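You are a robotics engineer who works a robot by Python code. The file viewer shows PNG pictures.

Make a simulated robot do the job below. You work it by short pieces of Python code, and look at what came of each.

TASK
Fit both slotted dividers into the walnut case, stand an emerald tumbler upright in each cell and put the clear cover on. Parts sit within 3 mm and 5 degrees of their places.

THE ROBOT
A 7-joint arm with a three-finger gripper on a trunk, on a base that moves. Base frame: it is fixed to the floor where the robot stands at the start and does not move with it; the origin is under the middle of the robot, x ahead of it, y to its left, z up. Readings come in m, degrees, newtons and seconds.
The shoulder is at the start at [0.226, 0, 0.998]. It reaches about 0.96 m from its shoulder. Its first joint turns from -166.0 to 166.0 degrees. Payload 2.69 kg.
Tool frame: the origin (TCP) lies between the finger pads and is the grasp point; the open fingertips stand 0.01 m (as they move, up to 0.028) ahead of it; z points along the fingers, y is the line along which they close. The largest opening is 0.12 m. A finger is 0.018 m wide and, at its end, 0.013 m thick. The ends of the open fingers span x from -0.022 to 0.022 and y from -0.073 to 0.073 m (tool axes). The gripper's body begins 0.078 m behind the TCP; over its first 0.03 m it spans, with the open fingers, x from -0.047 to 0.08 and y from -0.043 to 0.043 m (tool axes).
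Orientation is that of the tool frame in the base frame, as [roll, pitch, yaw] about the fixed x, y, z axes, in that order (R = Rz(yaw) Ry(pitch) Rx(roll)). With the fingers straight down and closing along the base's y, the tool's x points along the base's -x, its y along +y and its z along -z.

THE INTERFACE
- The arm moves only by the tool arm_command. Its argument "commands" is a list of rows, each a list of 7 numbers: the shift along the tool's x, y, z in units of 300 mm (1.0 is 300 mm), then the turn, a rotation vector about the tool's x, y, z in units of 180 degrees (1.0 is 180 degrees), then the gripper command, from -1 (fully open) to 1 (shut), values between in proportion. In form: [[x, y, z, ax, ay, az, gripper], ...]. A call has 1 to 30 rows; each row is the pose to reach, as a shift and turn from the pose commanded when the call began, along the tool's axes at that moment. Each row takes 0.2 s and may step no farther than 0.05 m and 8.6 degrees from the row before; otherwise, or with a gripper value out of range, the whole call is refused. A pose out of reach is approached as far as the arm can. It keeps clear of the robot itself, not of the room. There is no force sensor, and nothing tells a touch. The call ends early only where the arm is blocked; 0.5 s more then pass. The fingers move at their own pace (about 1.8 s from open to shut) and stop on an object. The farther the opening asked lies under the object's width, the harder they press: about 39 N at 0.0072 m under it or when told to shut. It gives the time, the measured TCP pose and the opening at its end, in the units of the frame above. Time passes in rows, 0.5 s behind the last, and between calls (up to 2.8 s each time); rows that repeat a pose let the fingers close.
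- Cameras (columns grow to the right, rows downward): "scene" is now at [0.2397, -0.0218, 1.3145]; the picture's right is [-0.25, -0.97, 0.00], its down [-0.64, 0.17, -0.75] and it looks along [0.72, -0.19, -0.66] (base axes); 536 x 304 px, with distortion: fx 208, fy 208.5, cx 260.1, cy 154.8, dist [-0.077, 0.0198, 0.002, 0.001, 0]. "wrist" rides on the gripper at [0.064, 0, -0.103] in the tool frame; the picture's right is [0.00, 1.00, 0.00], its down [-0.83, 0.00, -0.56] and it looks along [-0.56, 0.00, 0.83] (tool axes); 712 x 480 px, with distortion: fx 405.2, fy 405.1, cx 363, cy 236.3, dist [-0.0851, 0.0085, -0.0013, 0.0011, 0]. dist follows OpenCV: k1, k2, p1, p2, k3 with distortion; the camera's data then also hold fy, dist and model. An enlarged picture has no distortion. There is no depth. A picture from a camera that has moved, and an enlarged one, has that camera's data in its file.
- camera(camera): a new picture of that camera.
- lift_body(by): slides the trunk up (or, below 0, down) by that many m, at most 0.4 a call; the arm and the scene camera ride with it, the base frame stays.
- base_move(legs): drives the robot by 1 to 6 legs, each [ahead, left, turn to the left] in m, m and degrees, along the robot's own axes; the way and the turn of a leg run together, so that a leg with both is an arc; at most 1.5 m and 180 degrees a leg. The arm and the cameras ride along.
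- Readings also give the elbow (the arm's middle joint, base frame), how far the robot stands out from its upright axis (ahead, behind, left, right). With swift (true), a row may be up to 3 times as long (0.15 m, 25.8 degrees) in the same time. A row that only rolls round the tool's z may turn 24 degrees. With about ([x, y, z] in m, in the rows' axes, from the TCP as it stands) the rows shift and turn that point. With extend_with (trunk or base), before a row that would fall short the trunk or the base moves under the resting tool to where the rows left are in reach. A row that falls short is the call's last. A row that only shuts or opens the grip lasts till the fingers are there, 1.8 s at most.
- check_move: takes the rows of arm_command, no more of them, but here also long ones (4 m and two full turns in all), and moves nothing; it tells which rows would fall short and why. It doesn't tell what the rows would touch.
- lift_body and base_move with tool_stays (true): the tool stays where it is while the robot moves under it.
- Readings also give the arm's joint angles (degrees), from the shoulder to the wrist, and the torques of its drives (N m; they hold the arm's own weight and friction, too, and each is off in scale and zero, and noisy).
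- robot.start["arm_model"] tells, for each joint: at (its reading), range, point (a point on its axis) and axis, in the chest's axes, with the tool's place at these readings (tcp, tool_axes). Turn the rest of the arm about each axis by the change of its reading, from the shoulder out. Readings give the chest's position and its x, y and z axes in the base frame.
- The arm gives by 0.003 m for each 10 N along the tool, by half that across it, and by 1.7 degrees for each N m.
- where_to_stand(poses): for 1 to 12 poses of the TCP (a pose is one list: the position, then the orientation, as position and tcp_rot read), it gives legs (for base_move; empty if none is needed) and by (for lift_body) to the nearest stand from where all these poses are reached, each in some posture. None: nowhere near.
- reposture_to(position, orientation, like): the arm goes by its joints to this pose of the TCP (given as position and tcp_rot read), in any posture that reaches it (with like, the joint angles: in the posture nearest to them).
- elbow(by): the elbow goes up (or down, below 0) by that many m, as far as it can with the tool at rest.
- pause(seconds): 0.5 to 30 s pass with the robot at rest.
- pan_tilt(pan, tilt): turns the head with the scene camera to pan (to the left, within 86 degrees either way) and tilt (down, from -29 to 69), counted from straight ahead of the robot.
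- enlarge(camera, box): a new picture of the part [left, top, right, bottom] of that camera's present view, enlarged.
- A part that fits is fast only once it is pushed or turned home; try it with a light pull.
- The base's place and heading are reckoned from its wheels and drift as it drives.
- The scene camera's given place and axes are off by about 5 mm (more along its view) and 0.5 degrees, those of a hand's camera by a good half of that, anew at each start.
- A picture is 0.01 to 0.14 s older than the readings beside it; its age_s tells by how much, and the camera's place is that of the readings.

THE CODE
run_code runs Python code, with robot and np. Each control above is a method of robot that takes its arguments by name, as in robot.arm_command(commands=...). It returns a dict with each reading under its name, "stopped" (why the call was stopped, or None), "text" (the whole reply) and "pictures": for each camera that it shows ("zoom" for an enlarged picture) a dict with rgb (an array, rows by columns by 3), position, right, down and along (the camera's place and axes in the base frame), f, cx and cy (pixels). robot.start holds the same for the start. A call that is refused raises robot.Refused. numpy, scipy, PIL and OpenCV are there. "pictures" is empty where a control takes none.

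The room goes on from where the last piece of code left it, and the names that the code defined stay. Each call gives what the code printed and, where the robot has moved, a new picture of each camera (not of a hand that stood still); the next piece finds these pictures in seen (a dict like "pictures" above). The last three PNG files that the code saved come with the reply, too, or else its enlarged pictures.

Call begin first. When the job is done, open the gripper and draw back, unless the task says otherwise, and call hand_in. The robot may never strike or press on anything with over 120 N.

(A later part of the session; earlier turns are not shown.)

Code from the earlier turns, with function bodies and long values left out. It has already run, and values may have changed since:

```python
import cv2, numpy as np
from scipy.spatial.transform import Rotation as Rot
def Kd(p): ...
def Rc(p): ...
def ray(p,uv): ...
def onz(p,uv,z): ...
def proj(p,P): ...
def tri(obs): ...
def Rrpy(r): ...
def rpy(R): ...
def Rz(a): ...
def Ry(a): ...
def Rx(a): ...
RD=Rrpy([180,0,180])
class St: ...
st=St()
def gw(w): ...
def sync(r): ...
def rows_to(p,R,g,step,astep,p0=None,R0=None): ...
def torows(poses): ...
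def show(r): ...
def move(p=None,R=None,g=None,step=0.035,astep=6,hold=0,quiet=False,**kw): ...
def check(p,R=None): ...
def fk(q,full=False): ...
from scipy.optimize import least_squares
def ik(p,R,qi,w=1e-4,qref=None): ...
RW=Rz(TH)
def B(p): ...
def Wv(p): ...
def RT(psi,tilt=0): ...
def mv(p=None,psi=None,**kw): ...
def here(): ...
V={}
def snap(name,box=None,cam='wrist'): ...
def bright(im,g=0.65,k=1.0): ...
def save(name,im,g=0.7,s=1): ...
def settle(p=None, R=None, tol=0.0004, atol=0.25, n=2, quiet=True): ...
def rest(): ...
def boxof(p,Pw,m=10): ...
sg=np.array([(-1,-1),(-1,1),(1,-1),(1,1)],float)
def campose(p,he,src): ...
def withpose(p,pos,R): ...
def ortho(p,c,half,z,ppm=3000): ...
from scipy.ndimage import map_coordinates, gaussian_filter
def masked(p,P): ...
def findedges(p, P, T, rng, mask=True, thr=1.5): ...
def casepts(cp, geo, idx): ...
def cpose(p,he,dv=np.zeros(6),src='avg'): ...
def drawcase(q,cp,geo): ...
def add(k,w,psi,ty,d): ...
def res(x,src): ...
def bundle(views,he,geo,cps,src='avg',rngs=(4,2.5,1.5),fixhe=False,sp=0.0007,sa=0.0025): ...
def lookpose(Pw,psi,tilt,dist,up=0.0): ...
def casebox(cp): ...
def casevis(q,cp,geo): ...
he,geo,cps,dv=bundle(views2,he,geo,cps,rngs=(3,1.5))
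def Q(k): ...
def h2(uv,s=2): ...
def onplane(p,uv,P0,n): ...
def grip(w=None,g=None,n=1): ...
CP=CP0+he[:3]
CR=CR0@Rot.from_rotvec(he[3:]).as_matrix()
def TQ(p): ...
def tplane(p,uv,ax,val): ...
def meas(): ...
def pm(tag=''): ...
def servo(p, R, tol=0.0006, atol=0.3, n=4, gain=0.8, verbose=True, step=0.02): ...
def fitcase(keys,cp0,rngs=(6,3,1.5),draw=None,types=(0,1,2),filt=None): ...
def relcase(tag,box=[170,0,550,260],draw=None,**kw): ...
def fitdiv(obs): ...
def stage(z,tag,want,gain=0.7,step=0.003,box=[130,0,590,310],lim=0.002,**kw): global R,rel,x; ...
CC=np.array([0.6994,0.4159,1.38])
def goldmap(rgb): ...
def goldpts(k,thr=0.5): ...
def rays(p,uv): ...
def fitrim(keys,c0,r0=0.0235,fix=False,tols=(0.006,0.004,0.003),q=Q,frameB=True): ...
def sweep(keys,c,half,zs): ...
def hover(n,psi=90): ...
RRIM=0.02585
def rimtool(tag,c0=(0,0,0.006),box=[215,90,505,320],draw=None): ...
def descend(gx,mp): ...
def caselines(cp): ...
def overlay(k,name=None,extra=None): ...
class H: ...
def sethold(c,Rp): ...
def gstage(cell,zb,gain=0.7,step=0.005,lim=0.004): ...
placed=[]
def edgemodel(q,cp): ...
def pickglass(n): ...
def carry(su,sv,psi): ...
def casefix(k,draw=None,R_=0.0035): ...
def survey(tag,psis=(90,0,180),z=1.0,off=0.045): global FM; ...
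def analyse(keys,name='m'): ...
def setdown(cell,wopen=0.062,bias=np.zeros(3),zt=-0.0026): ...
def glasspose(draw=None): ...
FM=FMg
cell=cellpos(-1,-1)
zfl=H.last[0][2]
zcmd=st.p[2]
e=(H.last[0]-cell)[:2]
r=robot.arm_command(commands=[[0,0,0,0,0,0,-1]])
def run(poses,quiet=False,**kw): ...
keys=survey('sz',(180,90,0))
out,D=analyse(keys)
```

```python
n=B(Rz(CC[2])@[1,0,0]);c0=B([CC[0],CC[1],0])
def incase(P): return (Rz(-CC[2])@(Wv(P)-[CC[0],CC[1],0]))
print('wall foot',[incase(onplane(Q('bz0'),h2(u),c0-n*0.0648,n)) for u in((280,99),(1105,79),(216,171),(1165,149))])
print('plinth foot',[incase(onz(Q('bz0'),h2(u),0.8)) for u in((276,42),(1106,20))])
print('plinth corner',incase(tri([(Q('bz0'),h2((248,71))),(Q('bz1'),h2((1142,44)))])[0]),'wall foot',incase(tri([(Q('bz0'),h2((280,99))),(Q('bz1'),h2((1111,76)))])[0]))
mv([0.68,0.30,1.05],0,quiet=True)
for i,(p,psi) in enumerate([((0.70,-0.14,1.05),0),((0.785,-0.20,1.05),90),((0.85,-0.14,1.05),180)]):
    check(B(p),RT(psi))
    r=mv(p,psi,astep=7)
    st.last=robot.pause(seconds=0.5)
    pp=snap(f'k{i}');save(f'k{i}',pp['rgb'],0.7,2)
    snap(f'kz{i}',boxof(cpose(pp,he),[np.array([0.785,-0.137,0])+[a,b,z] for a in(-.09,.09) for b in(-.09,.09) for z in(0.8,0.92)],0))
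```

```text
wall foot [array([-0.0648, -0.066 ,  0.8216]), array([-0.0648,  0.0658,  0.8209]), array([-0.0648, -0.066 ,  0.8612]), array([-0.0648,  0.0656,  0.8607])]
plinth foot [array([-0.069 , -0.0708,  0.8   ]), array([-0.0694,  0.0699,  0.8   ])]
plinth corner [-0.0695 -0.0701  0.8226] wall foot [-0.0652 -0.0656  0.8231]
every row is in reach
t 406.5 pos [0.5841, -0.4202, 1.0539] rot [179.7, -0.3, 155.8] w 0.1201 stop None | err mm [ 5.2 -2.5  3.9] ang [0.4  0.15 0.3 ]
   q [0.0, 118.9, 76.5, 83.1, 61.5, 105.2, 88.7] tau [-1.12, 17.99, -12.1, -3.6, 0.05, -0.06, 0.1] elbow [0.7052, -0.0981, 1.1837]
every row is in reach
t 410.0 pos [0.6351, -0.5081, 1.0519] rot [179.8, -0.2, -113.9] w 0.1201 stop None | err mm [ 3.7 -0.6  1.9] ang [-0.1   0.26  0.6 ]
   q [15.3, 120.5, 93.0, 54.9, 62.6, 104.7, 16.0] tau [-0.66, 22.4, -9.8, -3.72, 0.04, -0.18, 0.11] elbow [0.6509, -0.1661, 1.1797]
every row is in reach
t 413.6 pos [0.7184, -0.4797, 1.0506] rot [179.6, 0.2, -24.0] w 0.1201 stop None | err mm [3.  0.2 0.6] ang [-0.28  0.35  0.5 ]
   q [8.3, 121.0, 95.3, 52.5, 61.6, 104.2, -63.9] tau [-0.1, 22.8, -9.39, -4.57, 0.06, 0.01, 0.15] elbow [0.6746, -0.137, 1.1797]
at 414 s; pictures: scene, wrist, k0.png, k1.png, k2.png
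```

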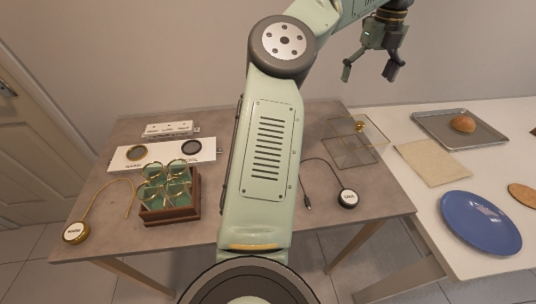

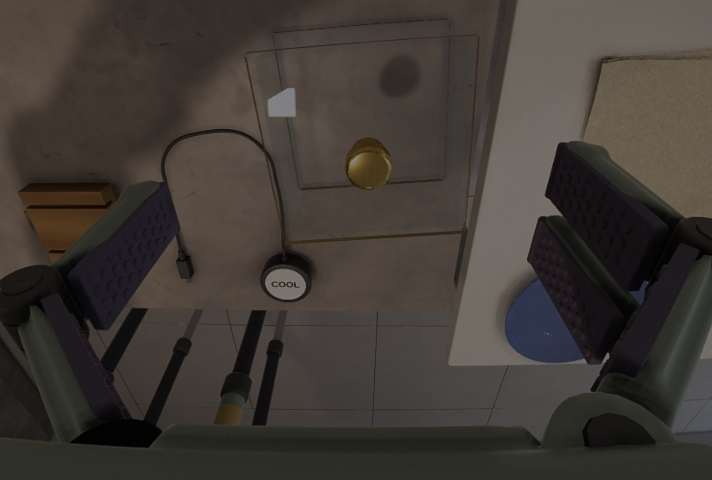

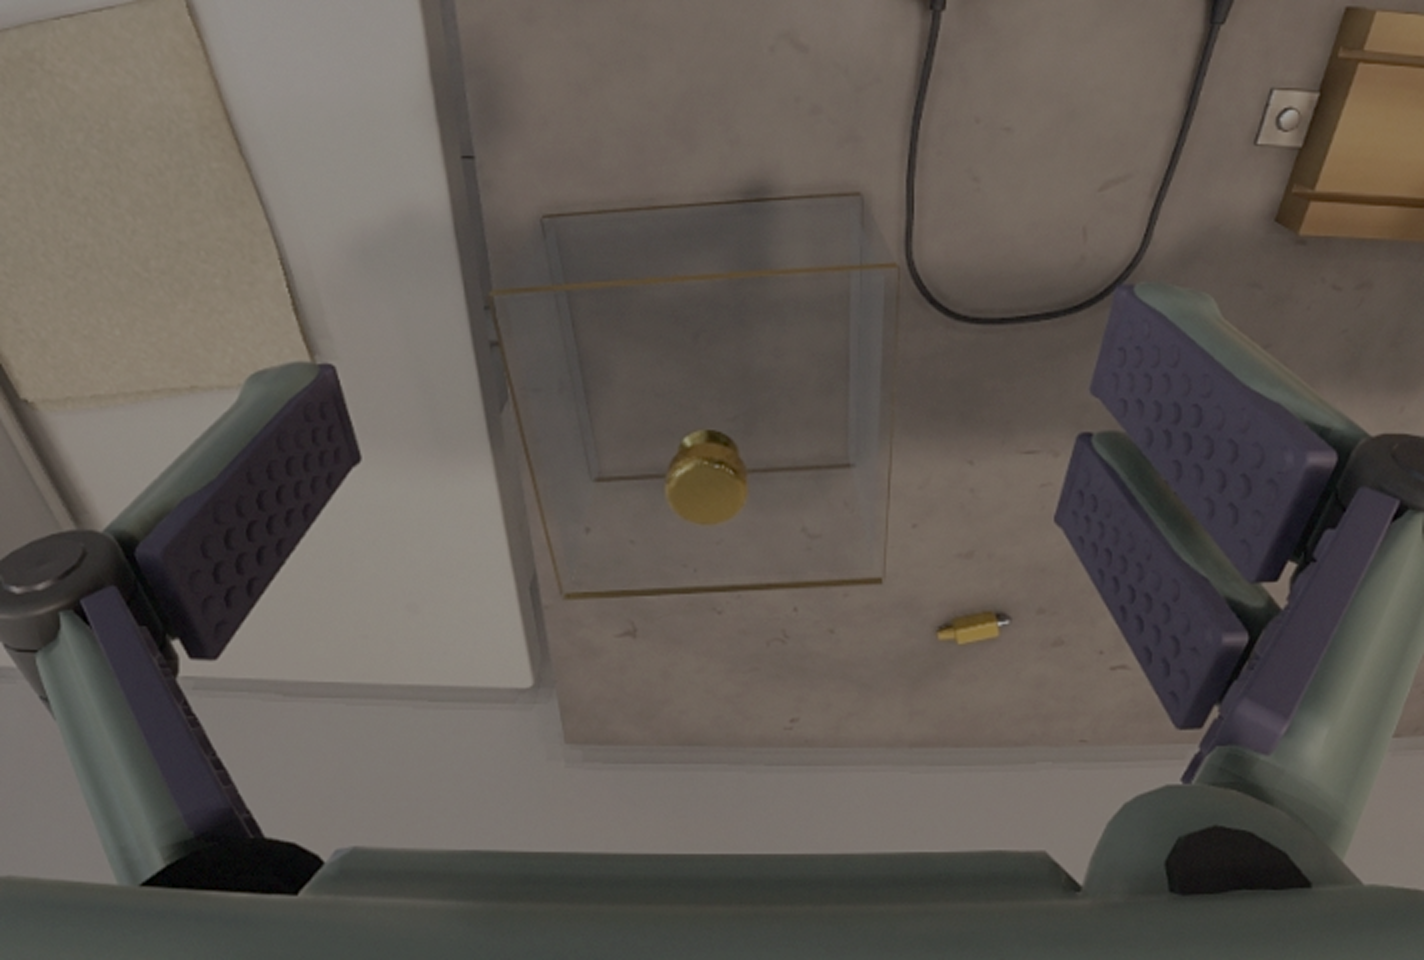

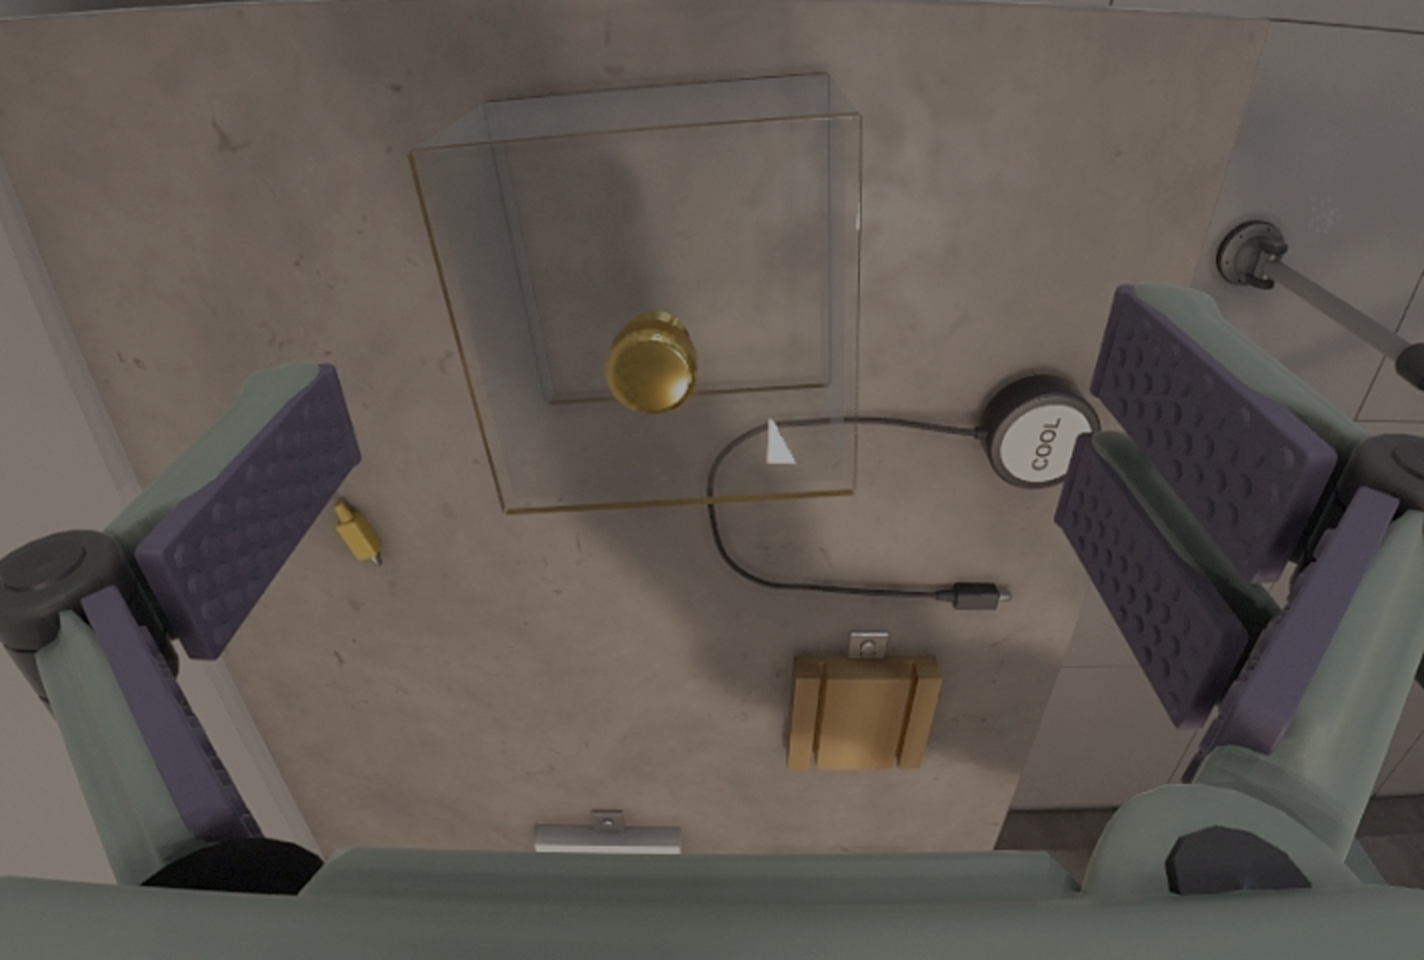

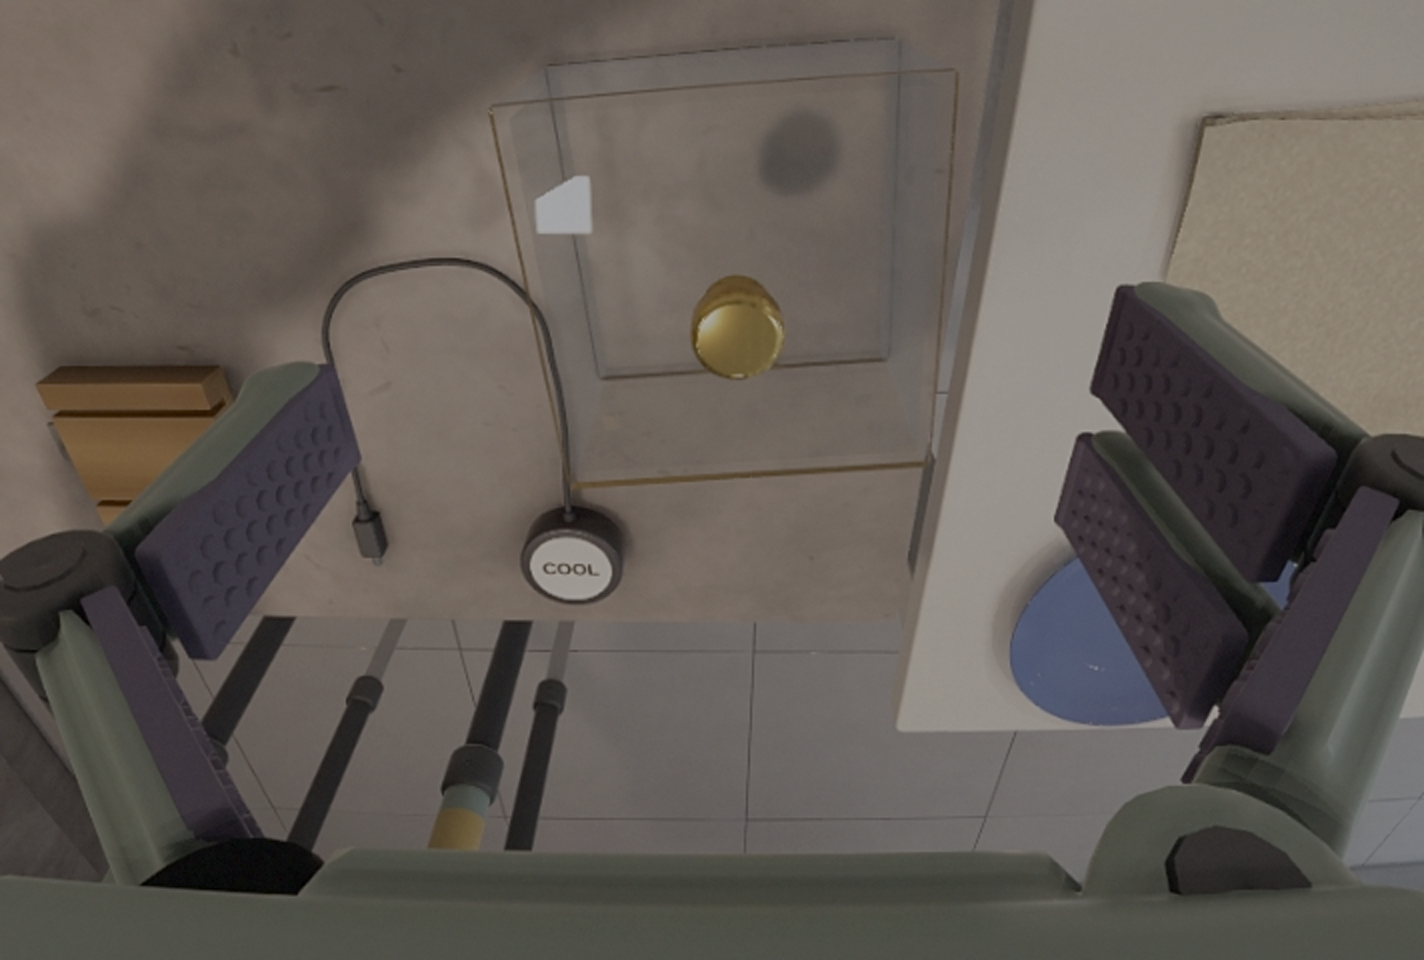

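```python
ko={'k0':(0,[(490,293),(897,264),(564,598),(884,583)],[(542,216),(861,194),(595,481),(853,466)]),'k1':(90,[(409,152),(861,113),(505,514),(854,494)],[(486,101),(828,73),(549,404),(829,386)]),'k2':(180,[(489,106),(957,69),(570,490),(927,467)],[(547,66),(900,39),(600,380),(889,360)])}
def f(x):
    out=[]
    for k,(psi,tp_,bt) in ko.items():
        for z,pts in((x[5],tp_),(x[6],bt)):
            P=[B(np.r_[x[:2],z]+Rz(x[2])@(Rz(psi)@np.r_[s_,0]*[x[3],x[4],0])) for s_ in sg];out.append((proj(Q(k),P)-[h2(u) for u in pts]).ravel())
    return np.concatenate(out)
s=least_squares(f,[0.785,-0.137,2,0.07,0.07,0.9,0.8],x_scale='jac');KV=s.x;print(KV,np.sqrt(np.mean(s.fun**2)))
X,e=tri([(Q('k0'),h2((706,490))),(Q('k1'),h2((651,373))),(Q('k2'),h2((738,340)))]);KN=Wv(X);print(KN,e)
print('knob width',np.linalg.norm(onz(Q('k2'),h2((692,333)),KN[2]-0.003)-onz(Q('k2'),h2((784,333)),KN[2]-0.003)))
z=snap('ks',[335,108,385,146],'scene');save('zs',z['rgb'],1,2)
z=snap('kk',[325,125,415,200]);save('z',z['rgb'])
save('kz',V['kz0']['rgb'],0.7,2)
```

```text
[ 0.8104 -0.1454  4.4543  0.0704  0.07    0.8964  0.805 ] 0.9352811789883833
[ 0.8102 -0.1456  0.9211] [array([-0.2,  1. ]), array([ 1.4, -0.6]), array([-0.7, -0.6])]
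knob width 0.02922240521177767
at 414 s; pictures: zs.png, z.png, kz.png
```

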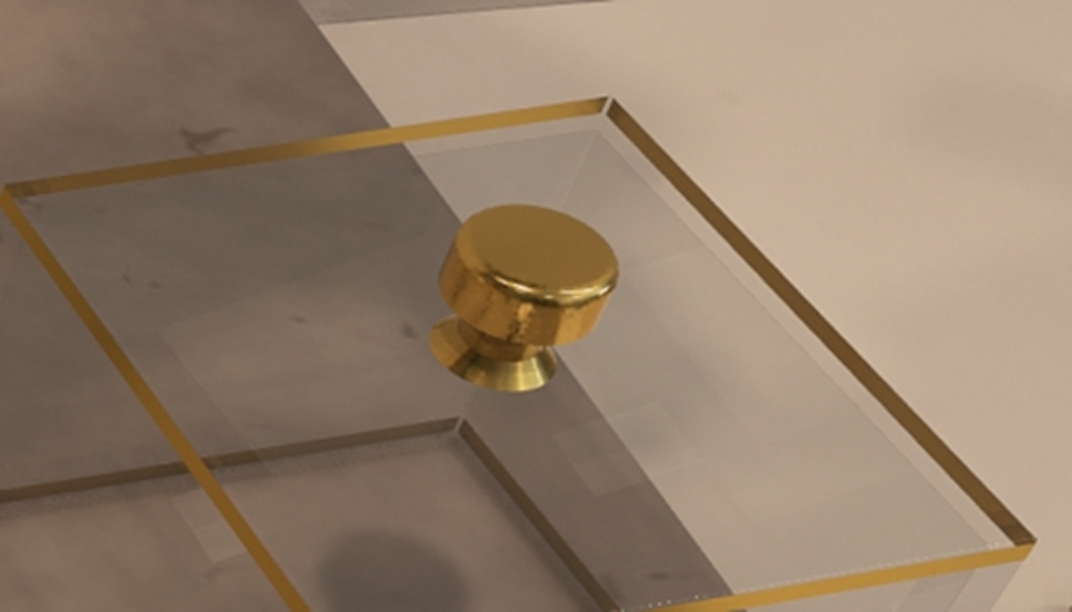

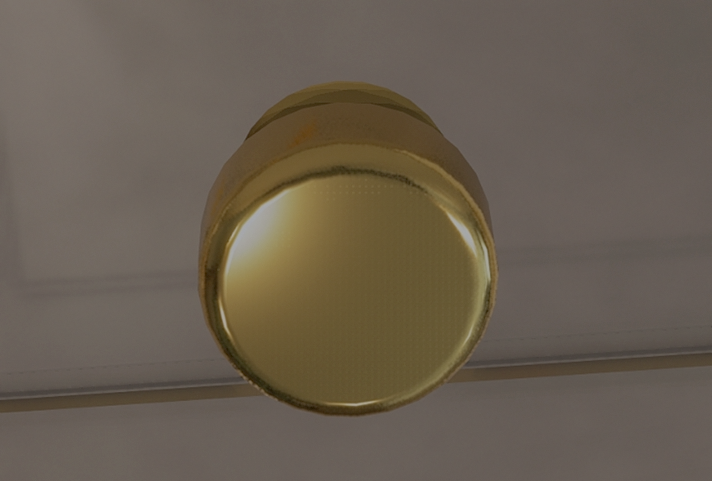

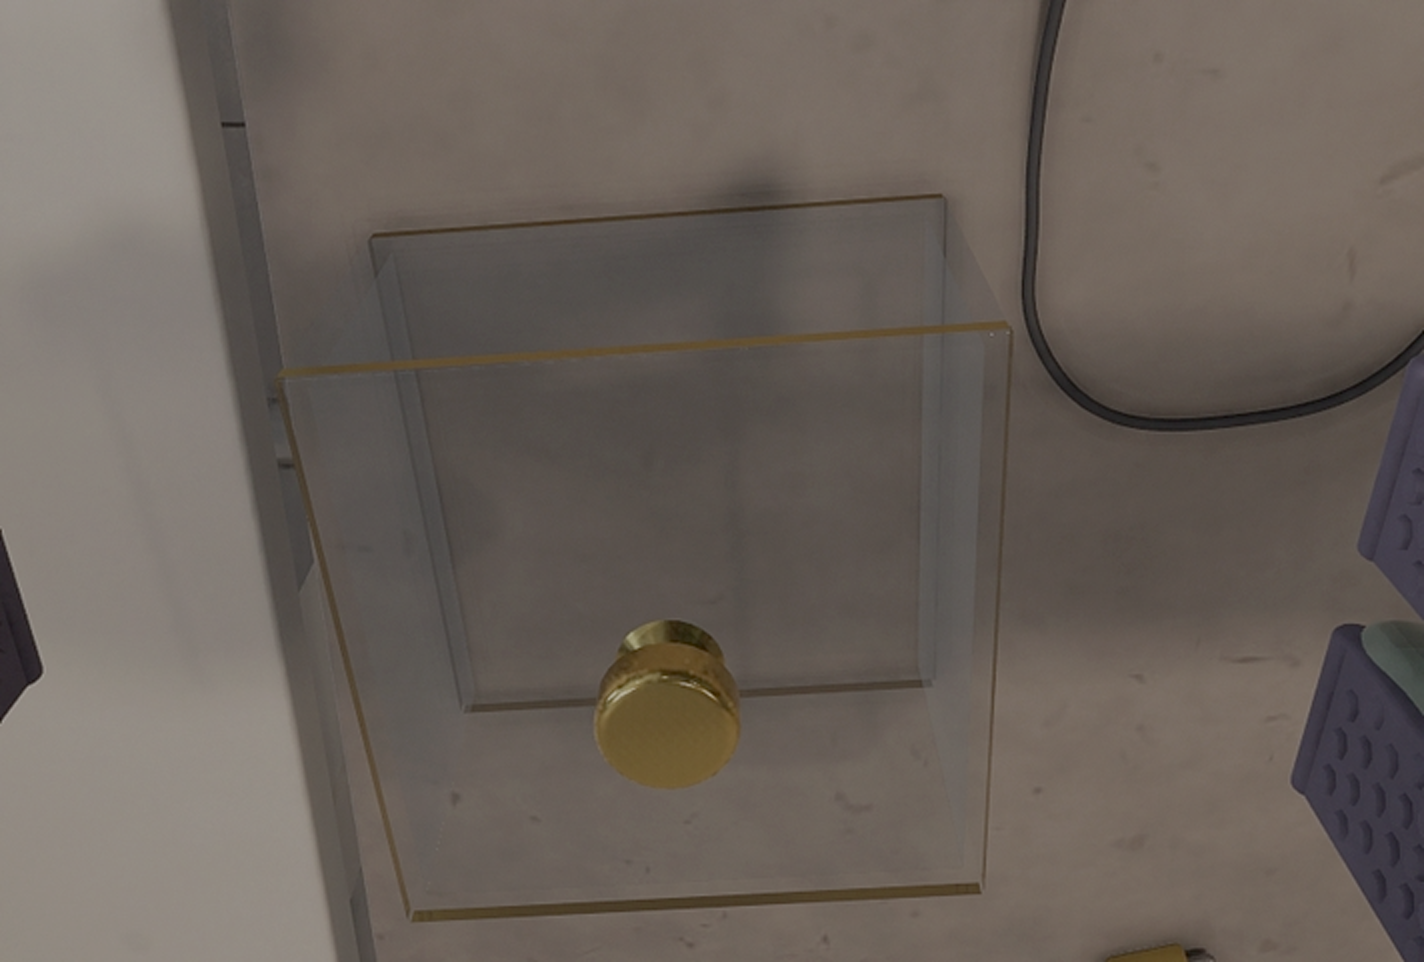

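```python
KP=np.array([0.8103,-0.1455]);KY=KV[2]
mv([KP[0],KP[1],1.03],90+KY,g=gw(0.055),astep=7);mv([KP[0],KP[1],0.965],step=0.015)
servo(B([KP[0],KP[1],0.965]),RT(90+KY),n=2,gain=0.6,tol=0.001)
snap('kg0')
move(st.p+[0,0,-0.0375],step=0.007);st.last=robot.pause(seconds=0.5);pm()
p=snap('kg1');z=snap('kg1z',[270,130,450,260])
im=bright(z['rgb']).copy();a=np.linspace(0,6.28,30)
for u in proj(TQ(z),np.c_[0.0146*np.cos(a),0.0146*np.sin(a),0*a+0.0085]): cv2.circle(im,(int(u[0]+.5),int(u[1]+.5)),1,(255,0,255),-1)
save('z',im,1);save('k',p['rgb'],0.7,2)
```

```text
t 417.2 pos [0.6813, -0.4711, 1.0304] rot [180.0, -0.1, -109.9] w 0.0544 stop None | err mm [ 4.3 -2.7  0.4] ang [-0.09  0.03  0.15]
   q [4.6, 116.1, 84.8, 64.8, 67.9, 105.0, 11.4] tau [0.04, 21.01, -11.18, -3.41, 0.07, 0.15, 0.11] elbow [0.6961, -0.1215, 1.1596]
t 418.7 pos [0.6799, -0.4683, 0.9671] rot [180.0, -0.2, -109.7] w 0.0544 stop None | err mm [2.9 0.1 2.1] ang [-0.19  0.07  0.35]
   q [1.3, 111.8, 86.5, 73.4, 69.8, 99.1, 7.9] tau [-0.06, 21.58, -12.21, -3.88, -0.02, 0.08, 0.07] elbow [0.7222, -0.1162, 1.1335]
  servo err mm [-3.  -0.8 -2.9] deg [ 0.14 -0.04 -0.34]
  servo err mm [-2.   0.8  0.5] deg [ 0.15 -0.05 -0.36]
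  servo err mm [0.5 1.2 0.5] deg [ 0.12 -0.03  0.17]
t 422.8 pos [0.6771, -0.4697, 0.9261] rot [179.9, -0.1, -110.2] w 0.0544 stop None | err mm [ 2.8 -2.5  0. ] ang [-0.19  0.25  0.27]
   q [0.5, 108.9, 88.3, 77.0, 71.8, 95.6, 6.6] tau [-0.53, 21.53, -12.93, -3.3, -0.02, -0.07, 0.12] elbow [0.7291, -0.1119, 1.1136]
 meas [ 0.8117 -0.1469  0.9278] [ 0.07  0.09 94.31] w 0.0544
at 423 s; pictures: scene, wrist, z.png, k.png
```

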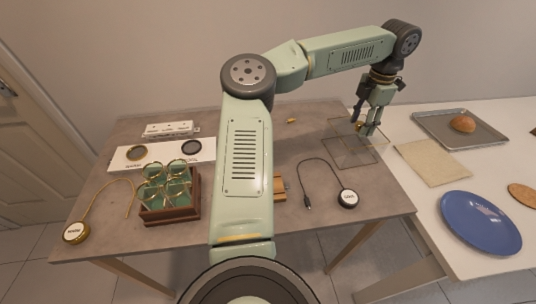

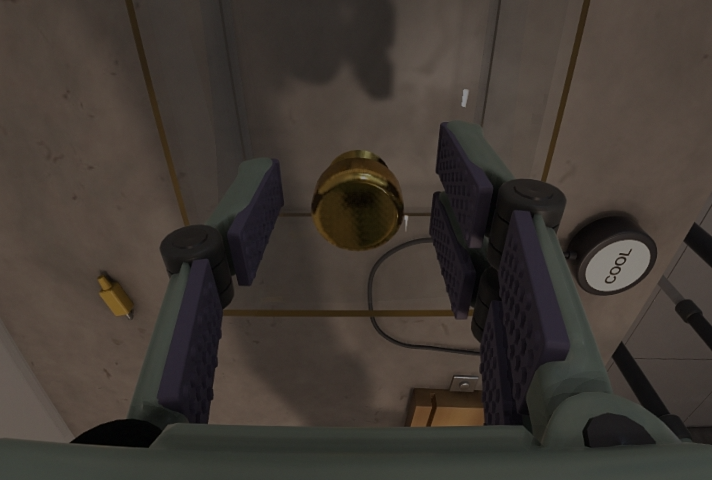

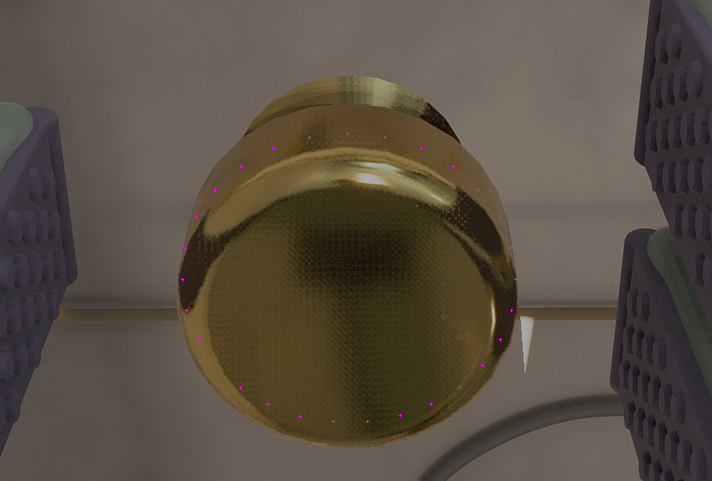

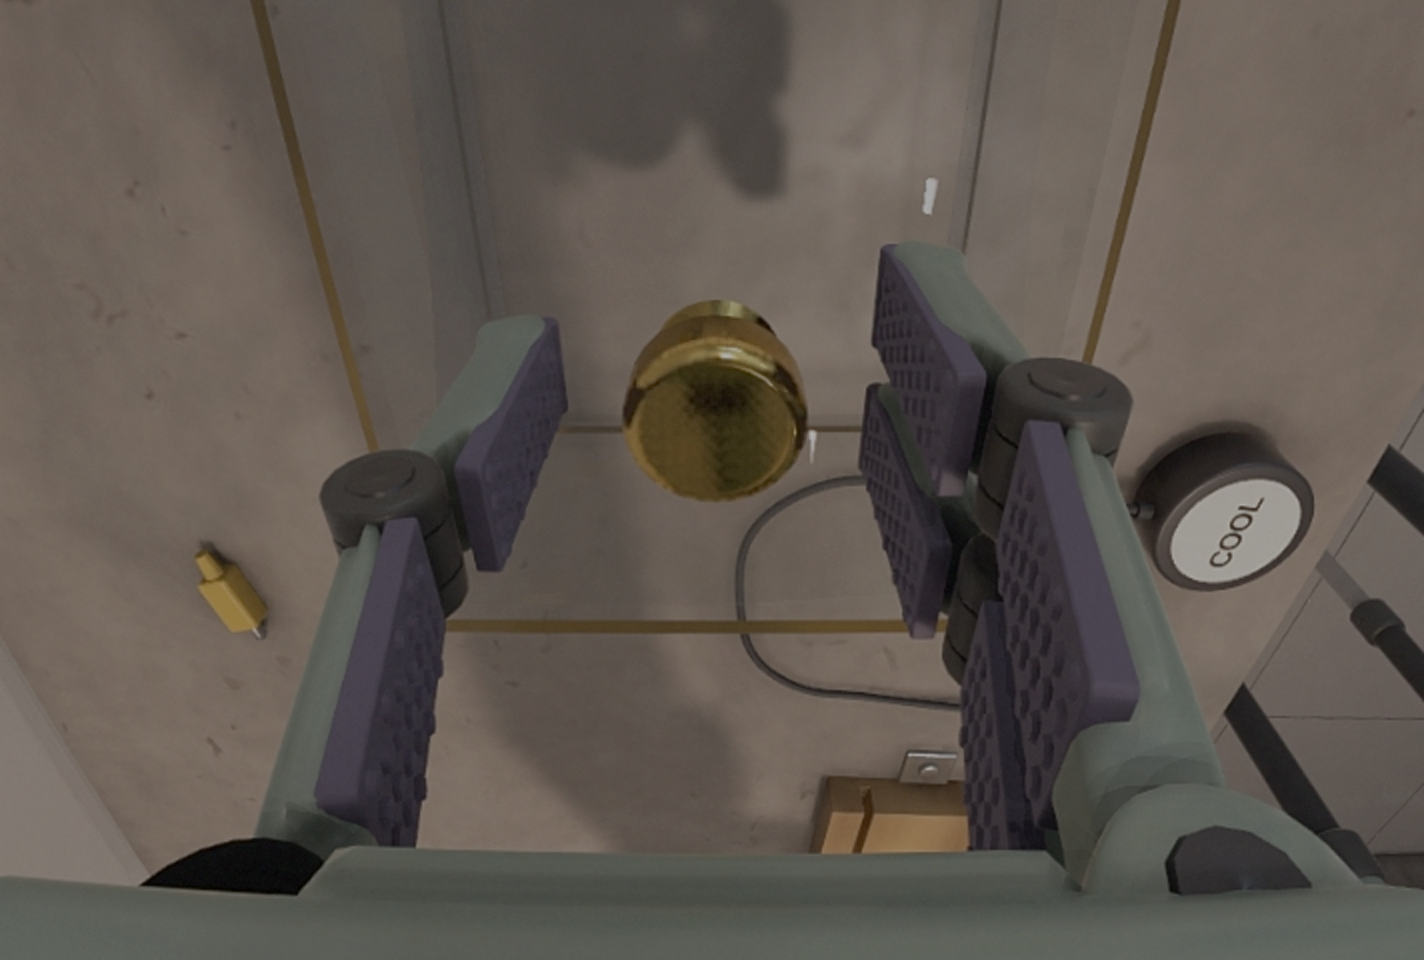

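```python
HW=0.0702;HB=0.092   # half width; distance between the centres of the two brass bands
def coverpts(x):
    R=Rot.from_rotvec(np.radians(x[3:])).as_matrix();P=[];T=[];ty=[]
    for lvl,z in enumerate((0,HB)):
        for s_ in(-1,1):
            for t in np.linspace(-.05,.06,23): P.append([t,s_*HW,z]);T.append([1,0,0]);ty.append(lvl)
        for t in np.linspace(-.06,.06,41): P.append([-HW,t,z]);T.append([0,1,0]);ty.append(lvl)
    return np.array(P)@R.T+x[:3],np.array(T,float)@R.T,np.array(ty)
def fingermask(k):
    a=gaussian_filter(V[k]['rgb'].astype(float),(1.5,1.5,0));m=((a[...,1]>a[...,0]-1.0)|(a[...,2]>a[...,1]+3))
    m=cv2.morphologyEx(m.astype(np.uint8),cv2.MORPH_OPEN,np.ones((7,7)));m[415:]=1
    cv2.ellipse(m,(358,200),(52,56),0,0,360,1,-1);return cv2.dilate(m,np.ones((9,9)))
def fitcover(k,x,mask,draw=None,use_bottom=False,prior=0.5):
    q=TQ(V[k]);g=gaussian_filter(goldmap(V[k]['rgb']),0.8);dk=-gaussian_filter(V[k]['rgb'].astype(float).mean(2),0.8);x=np.array(x,float);x0=x.copy()
    for rng in(9,4,2.5):
        P,T,ty=coverpts(x);uv=proj(q,P);t=proj(q,P+T*.001)-uv;t/=np.linalg.norm(t,axis=1)[:,None];n=np.c_[-t[:,1],t[:,0]]
        s_=np.arange(-rng,rng+.01,0.2);xy=uv[:,None]+s_[None,:,None]*n[:,None]
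        def samp(im,o): return np.mean([map_coordinates(im,[xy[...,1]+o*n[:,1:2]+j*t[:,1:2],xy[...,0]+o*n[:,0:1]+j*t[:,0:1]],order=1,mode='nearest') for j in(-2,0,2)],0)
        rg=(samp(g,-1.5)+samp(g,0)+samp(g,1.5))/3-np.maximum(samp(g,-6),samp(g,6));rd=(samp(dk,0)-np.maximum(samp(dk,-3.5),samp(dk,3.5)))/60
        Rr=np.where(ty[:,None]==0,rg,rd);i=Rr.argmax(1);e=uv+s_[i][:,None]*n
        ii=np.clip(np.round(uv).astype(int),0,[711,479]);ok=(Rr.max(1)>np.where(ty==0,0.12,0.04))&(i>0)&(i<len(s_)-1)&(mask[ii[:,1],ii[:,0]]==0)&(uv[:,1]>6)&((ty==0)|(use_bottom and rng<5))
        def f(y):
            o=((proj(q,coverpts(y)[0])-e)*n).sum(1)[ok]/0.5;return np.r_[np.sign(o)*np.sqrt(2*np.log1p(o*o)),(y[3:5]-x0[3:5])/prior]
        s=least_squares(f,x,x_scale=[.001]*3+[.5]*3);x=s.x
    print('  cover in tool mm',(x[:3]*1000).round(2),'deg',x[3:].round(2),'n',int((ok&(ty==0)).sum()),int((ok&(ty==1)).sum()),'rms',np.sqrt(np.mean(s.fun**2)).round(2))
    if draw:
        im=cv2.resize(bright(V[k]['rgb']),None,fx=2,fy=2,interpolation=cv2.INTER_CUBIC)
        for u,o in zip(proj(q,coverpts(x)[0])*2+.5,ok): cv2.circle(im,(int(round(u[0])),int(round(u[1]))),2,(0,255,0) if o else (255,0,0),-1)
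        save(draw,im,1)
    return x
xk=fitcover('kg1',[-0.0015,0,0.0335,0,0,0],fingermask('kg1'))
move(st.p+st.R@np.r_[xk[:2]*0.7,0],quiet=True);st.last=robot.pause(seconds=0.5);snap('kg2');xk=fitcover('kg2',xk*[0.3,0.3,1,0,0,1],fingermask('kg2'))
if np.abs(xk[:2]).max()<0.0015:
    grip(0.034);grip(g=1.0,n=3);st.last=robot.pause(seconds=0.5);snap('kg3');xk3=fitcover('kg3',xk,fingermask('kg3'),'k');gpK=pm()
```

```text
cover in tool mm [-0.65 -0.2  32.21] deg [ 0.04 -0.33 -0.14] n 64 0 rms 0.34
  cover in tool mm [-0.72 -0.12 32.3 ] deg [ 0.14 -0.26 -0.08] n 64 0 rms 0.3
grip 0.43333333333333324 -> 0.0335 None
grip 1.0 -> 0.0287 None
  cover in tool mm [ 0.21 -0.05 32.28] deg [ 0.12 -0.25 -0.06] n 64 0 rms 0.3
 meas [ 0.8108 -0.1456  0.9278] [ 0.09  0.12 94.28] w 0.0287
at 427 s; pictures: scene, wrist, k.png
```

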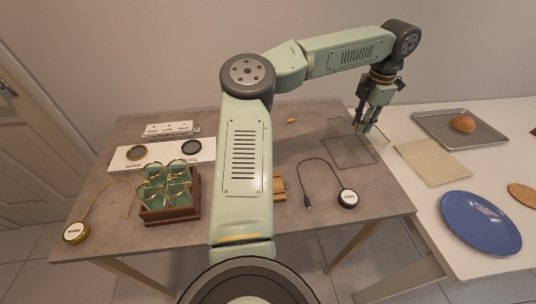

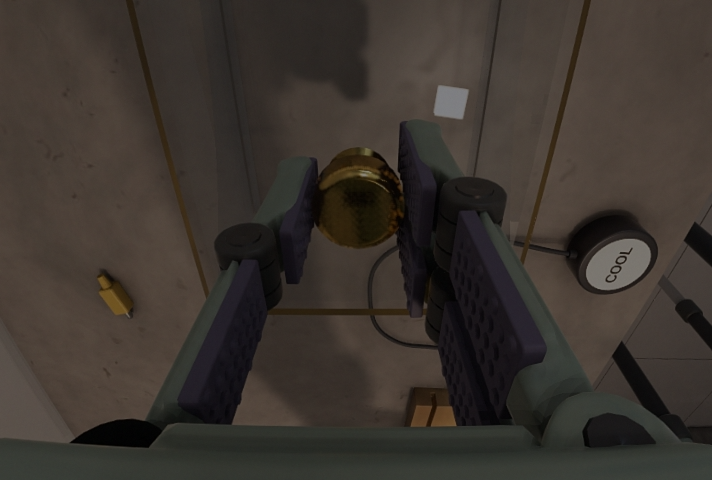

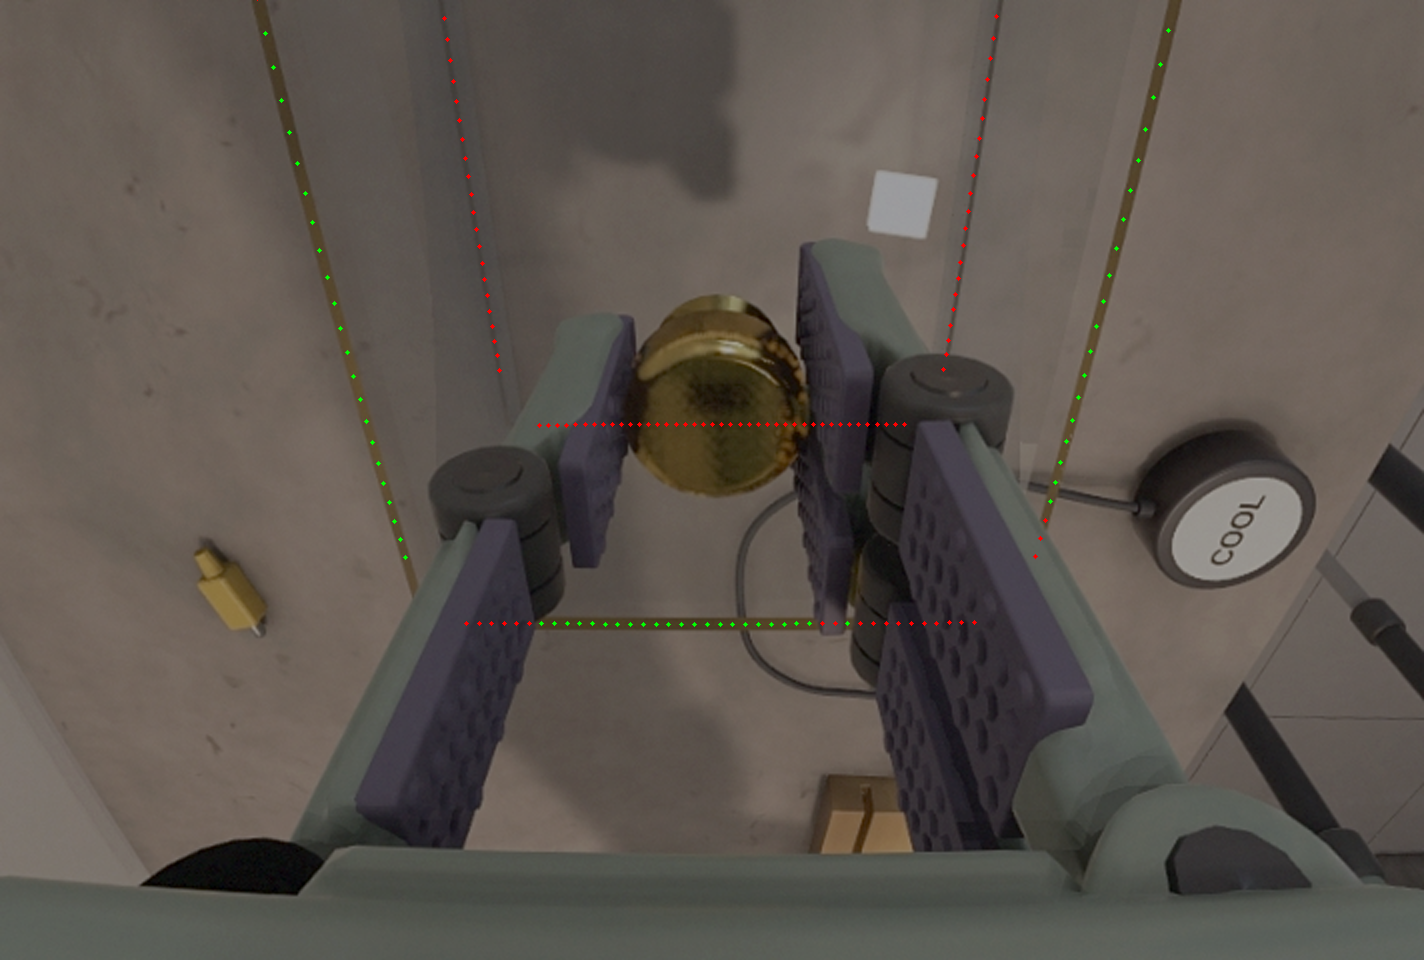

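```python
KM=fingermask('kg3')
move(st.p+[0,0,0.015],step=0.004,quiet=True);st.last=robot.pause(seconds=0.5);snap('kg4');xk4=fitcover('kg4',xk3,KM)
assert abs(xk4[2]-xk3[2])<0.002
c=robot.check_move(commands=torows([(np.r_[st.p[:2],1.06],st.R,1.),(B([0.76,0.14,1.06]),RT(90+CC[2]),1.),(B([CC[0],CC[1],1.06]),RT(90+CC[2]),1.)]));print(c['text']);assert 'every row' in c['text']
move(np.r_[st.p[:2],1.06],step=0.015)
mv([0.76,0.14,1.06],90+CC[2],step=0.02);mv([CC[0],CC[1],1.06],step=0.02)
st.last=robot.pause(seconds=1.0);snap('kc0');xk=fitcover('kc0',xk4,KM,'k');pm()
z=snap('s',[105,105,235,235],'scene');save('zs',z['rgb'],1,2)
```

```text
cover in tool mm [ 0.2  -0.   32.29] deg [ 0.21 -0.23 -0.03] n 64 0 rms 0.31
every row is in reach
t 430.3 pos [0.6779, -0.4684, 1.0627] rot [179.9, -0.2, -110.3] w 0.0287 stop None | err mm [ 3.3 -1.6  2.7] ang [-0.29  0.28  0.17]
   q [6.1, 118.2, 83.9, 61.1, 67.1, 108.0, 12.9] tau [-0.67, 23.37, -12.12, -3.83, 0.05, -0.22, 0.02] elbow [0.6894, -0.1268, 1.1705]
t 433.8 pos [0.7525, -0.1869, 1.062] rot [180.0, -0.4, -112.9] w 0.0287 stop None | err mm [2.9 0.9 2. ] ang [-0.37  0.16  0.22]
   q [-45.1, 112.9, 60.6, 103.5, 58.8, 110.1, 17.7] tau [0.06, 16.13, -12.88, -5.72, -0.14, 0.04, 0.04] elbow [0.7522, 0.1478, 1.1522]
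t 437.2 pos [0.8109, 0.0883, 1.061] rot [179.7, -0.1, -112.9] w 0.0287 stop None | err mm [ 2.  -0.1  1. ] ang [0.03 0.32 0.22]
   q [-89.1, 111.7, 57.5, 108.1, 57.0, 111.3, 56.2] tau [-0.05, 15.56, -12.23, -5.46, 0.01, 0.14, 0.1] elbow [0.6057, 0.3447, 1.1485]
  cover in tool mm [ 0.62 -0.   32.31] deg [ 0.14 -0.33 -0.03] n 62 0 rms 0.54
 meas [0.7015 0.4155 1.0607] [ 0.4  -0.02 91.63] w 0.0287
at 438 s; pictures: scene, wrist, k.png, zs.png
```

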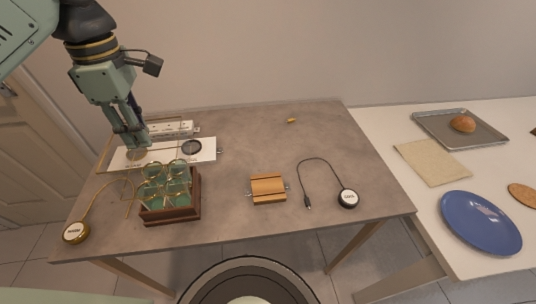

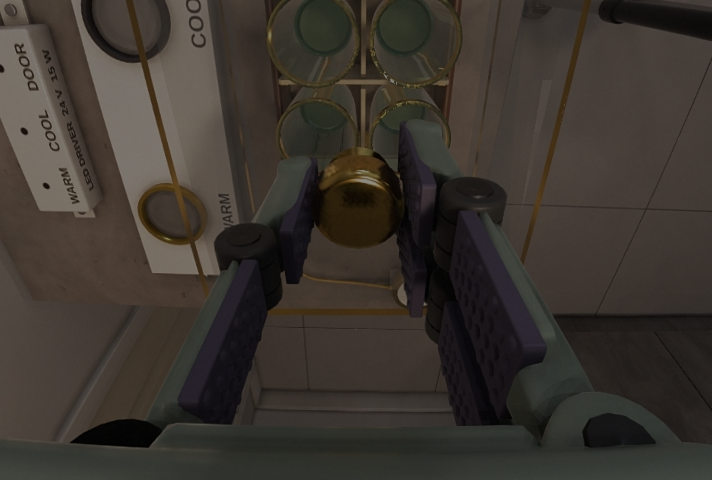

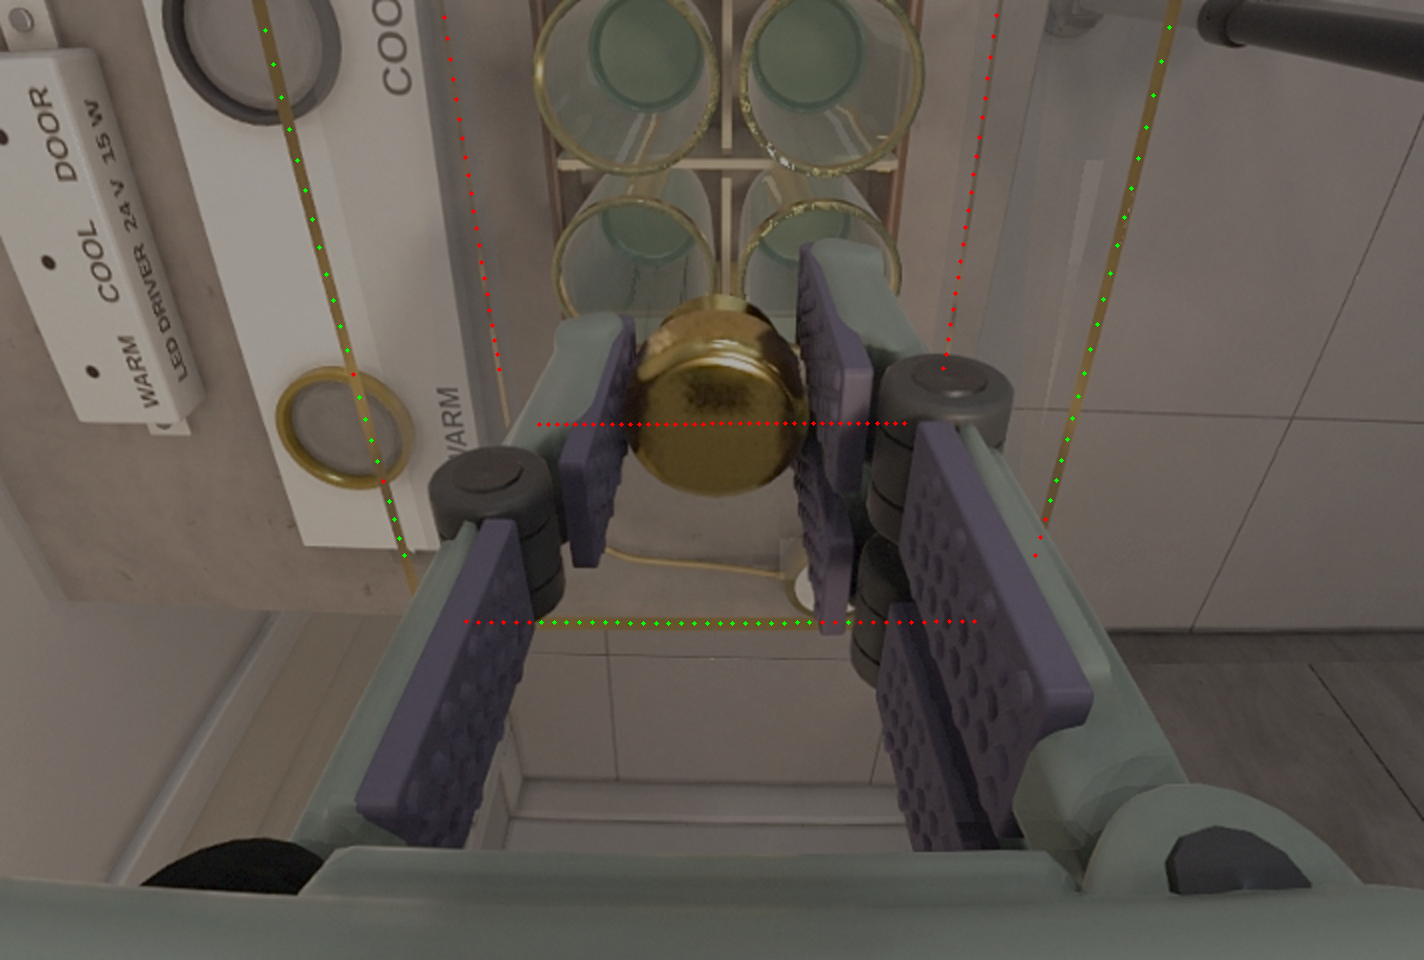

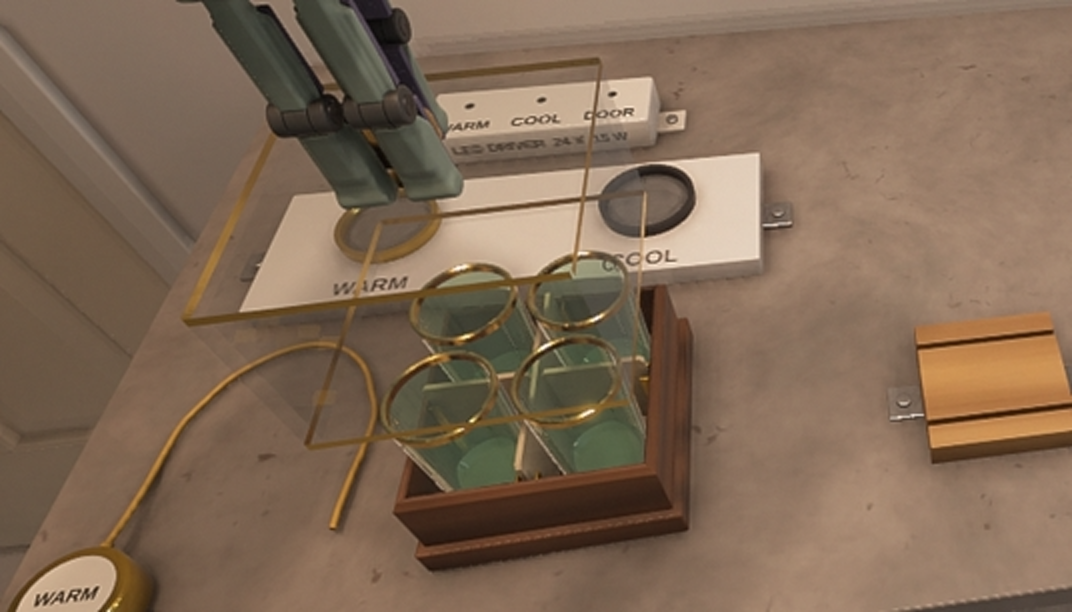

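```python
GA=[np.r_[o[:2],0.9068] for o in out]
upK=gpK[1].T@np.array([0,0,1.]);topK=np.array([0.0002,0,0.0323]);botK=topK-upK*0.0955
def coverpose(draw=None):
    st.last=robot.pause(seconds=0.5);p=snap('_f');snap('o',boxof(cpose(p,he),[g+[a,b,0] for g in GA for a in(-.03,.03) for b in(-.03,.03)],4))
    q=Q('o');mR=Rc(q)@CR.T;mp=q['position']-mR@CP
    global FM;FM=KM
    gm=goldmap(V['o']['rgb']);yy,xx=np.nonzero(gm>0.36);pts=np.c_[xx,yy].astype(float)
    o,v=rays(q,pts);o=Wv(o);v=v@RW;P=o+v*((0.907-o[2])/v[:,2])[:,None];ok=~masked(q,P@RW.T);v=v[ok];x=np.zeros(3)
    def dist(x,v,g):
        P=o+v*((0.9075+x[2]-o[2])/v[:,2])[:,None];d=P[:,:2]-g[:2]-x[:2];return np.hypot(*d.T)-RRIM,np.arctan2(d[:,1],d[:,0])
    for tol in(.004,.003,.0025):
        S=[]
        for g in GA:
            d,a=dist(x,v,g);m=np.abs(d)<tol;b=((a[m]+np.pi)/(2*np.pi)*36).astype(int)%36;S.append((g,v[m],1/np.sqrt(np.bincount(b,minlength=36)[b]+10.),len(set(b))))
        x=least_squares(lambda x:np.r_[np.concatenate([dist(x,vv,g)[0]*w*1000 for g,vv,w,n in S]),x[2]*1000*2],x,x_scale=.001).x
    d=np.r_[x[:2],0];b=Wv(mp+mR@botK)-d;t=Wv(mp+mR@topK)-d;yaw=rpy(RW.T@mR@RD.T)[2]-90-CC[2]
    print('  rims offset',(x*1000).round(1),[s[3] for s in S],'| bottom-case',((b[:2]-CC[:2])*1000).round(1),'top-case',((t[:2]-CC[:2])*1000).round(1),'z',b[2].round(4),'yaw',round(yaw,2),'cmd-meas z',round((st.p[2]-mp[2])*1000,1),'tau',st.last['joint torques'])
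    if draw:
        im=bright(q['rgb']).copy();a=np.linspace(0,6.28,24)
        for g in GA:
            for u in proj(q,(g+[0,0,.0007]+x+RRIM*np.c_[np.cos(a),np.sin(a),0*a])@RW.T): cv2.circle(im,(int(u[0]+.5),int(u[1]+.5)),1,(255,0,255),-1)
        save(draw,im,1,2)
    H.k=(b,t,yaw,mR);return H.k
def kstage(z,gain=0.6,step=0.005,lim=0.003,rot=0,draw=None):
    b,t,yaw,mR=H.k;d=np.r_[np.clip((CC[:2]-b[:2])*gain,-lim,lim),z-b[2]];R=st.R;dp=0
    if rot:
        u=mR@upK;rv=(np.cross(u,[0,0,1])+np.radians(-yaw)*np.array([0,0,1]))*rot;dR=Rot.from_rotvec(rv).as_matrix();R=dR@st.R;dp=-(dR-np.eye(3))@(mR@botK)
    move(st.p+B(d)+dp,R,step=step,quiet=True);return coverpose(draw)
coverpose();kstage(0.917,rot=0.6);kstage(0.890);kstage(0.872,draw='z',step=0.003)
z=snap('s',[115,130,225,235],'scene');save('zs',z['rgb'],1,2)
```

```text
rims offset [-0.5  0.7  0.2] [21, 32, 19, 32] | bottom-case [ 1.9 -1. ] top-case [ 2.4 -1.3] z 0.9329 yaw 0.26 cmd-meas z -0.7 tau [-0.59, 15.29, -12.74, -5.29, 0.02, -0.02, 0.08]
  rims offset [-0.5  0.3  0.2] [20, 32, 17, 32] | bottom-case [ 1.3 -0.8] top-case [ 1.  -0.9] z 0.917 yaw 0.24 cmd-meas z -0.8 tau [-0.31, 15.06, -12.62, -5.22, -0.02, -0.05, 0.08]
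  rims offset [-0.4 -0.2 -0.2] [19, 33, 11, 31] | bottom-case [-0.5  0.3] top-case [-0.9  0.2] z 0.8882 yaw 0.24 cmd-meas z 1.0 tau [-0.32, 14.28, -13.32, -4.89, 0.02, -0.07, 0.07]
  rims offset [-0.7 -0.3 -0.2] [17, 36, 10, 33] | bottom-case [ 0.4 -0.2] top-case [ 0.  -0.2] z 0.8735 yaw 0.22 cmd-meas z -0.4 tau [-0.3, 15.0, -13.3, -4.93, -0.04, 0.03, 0.07]
at 444 s; pictures: scene, wrist, z.png, zs.png
```

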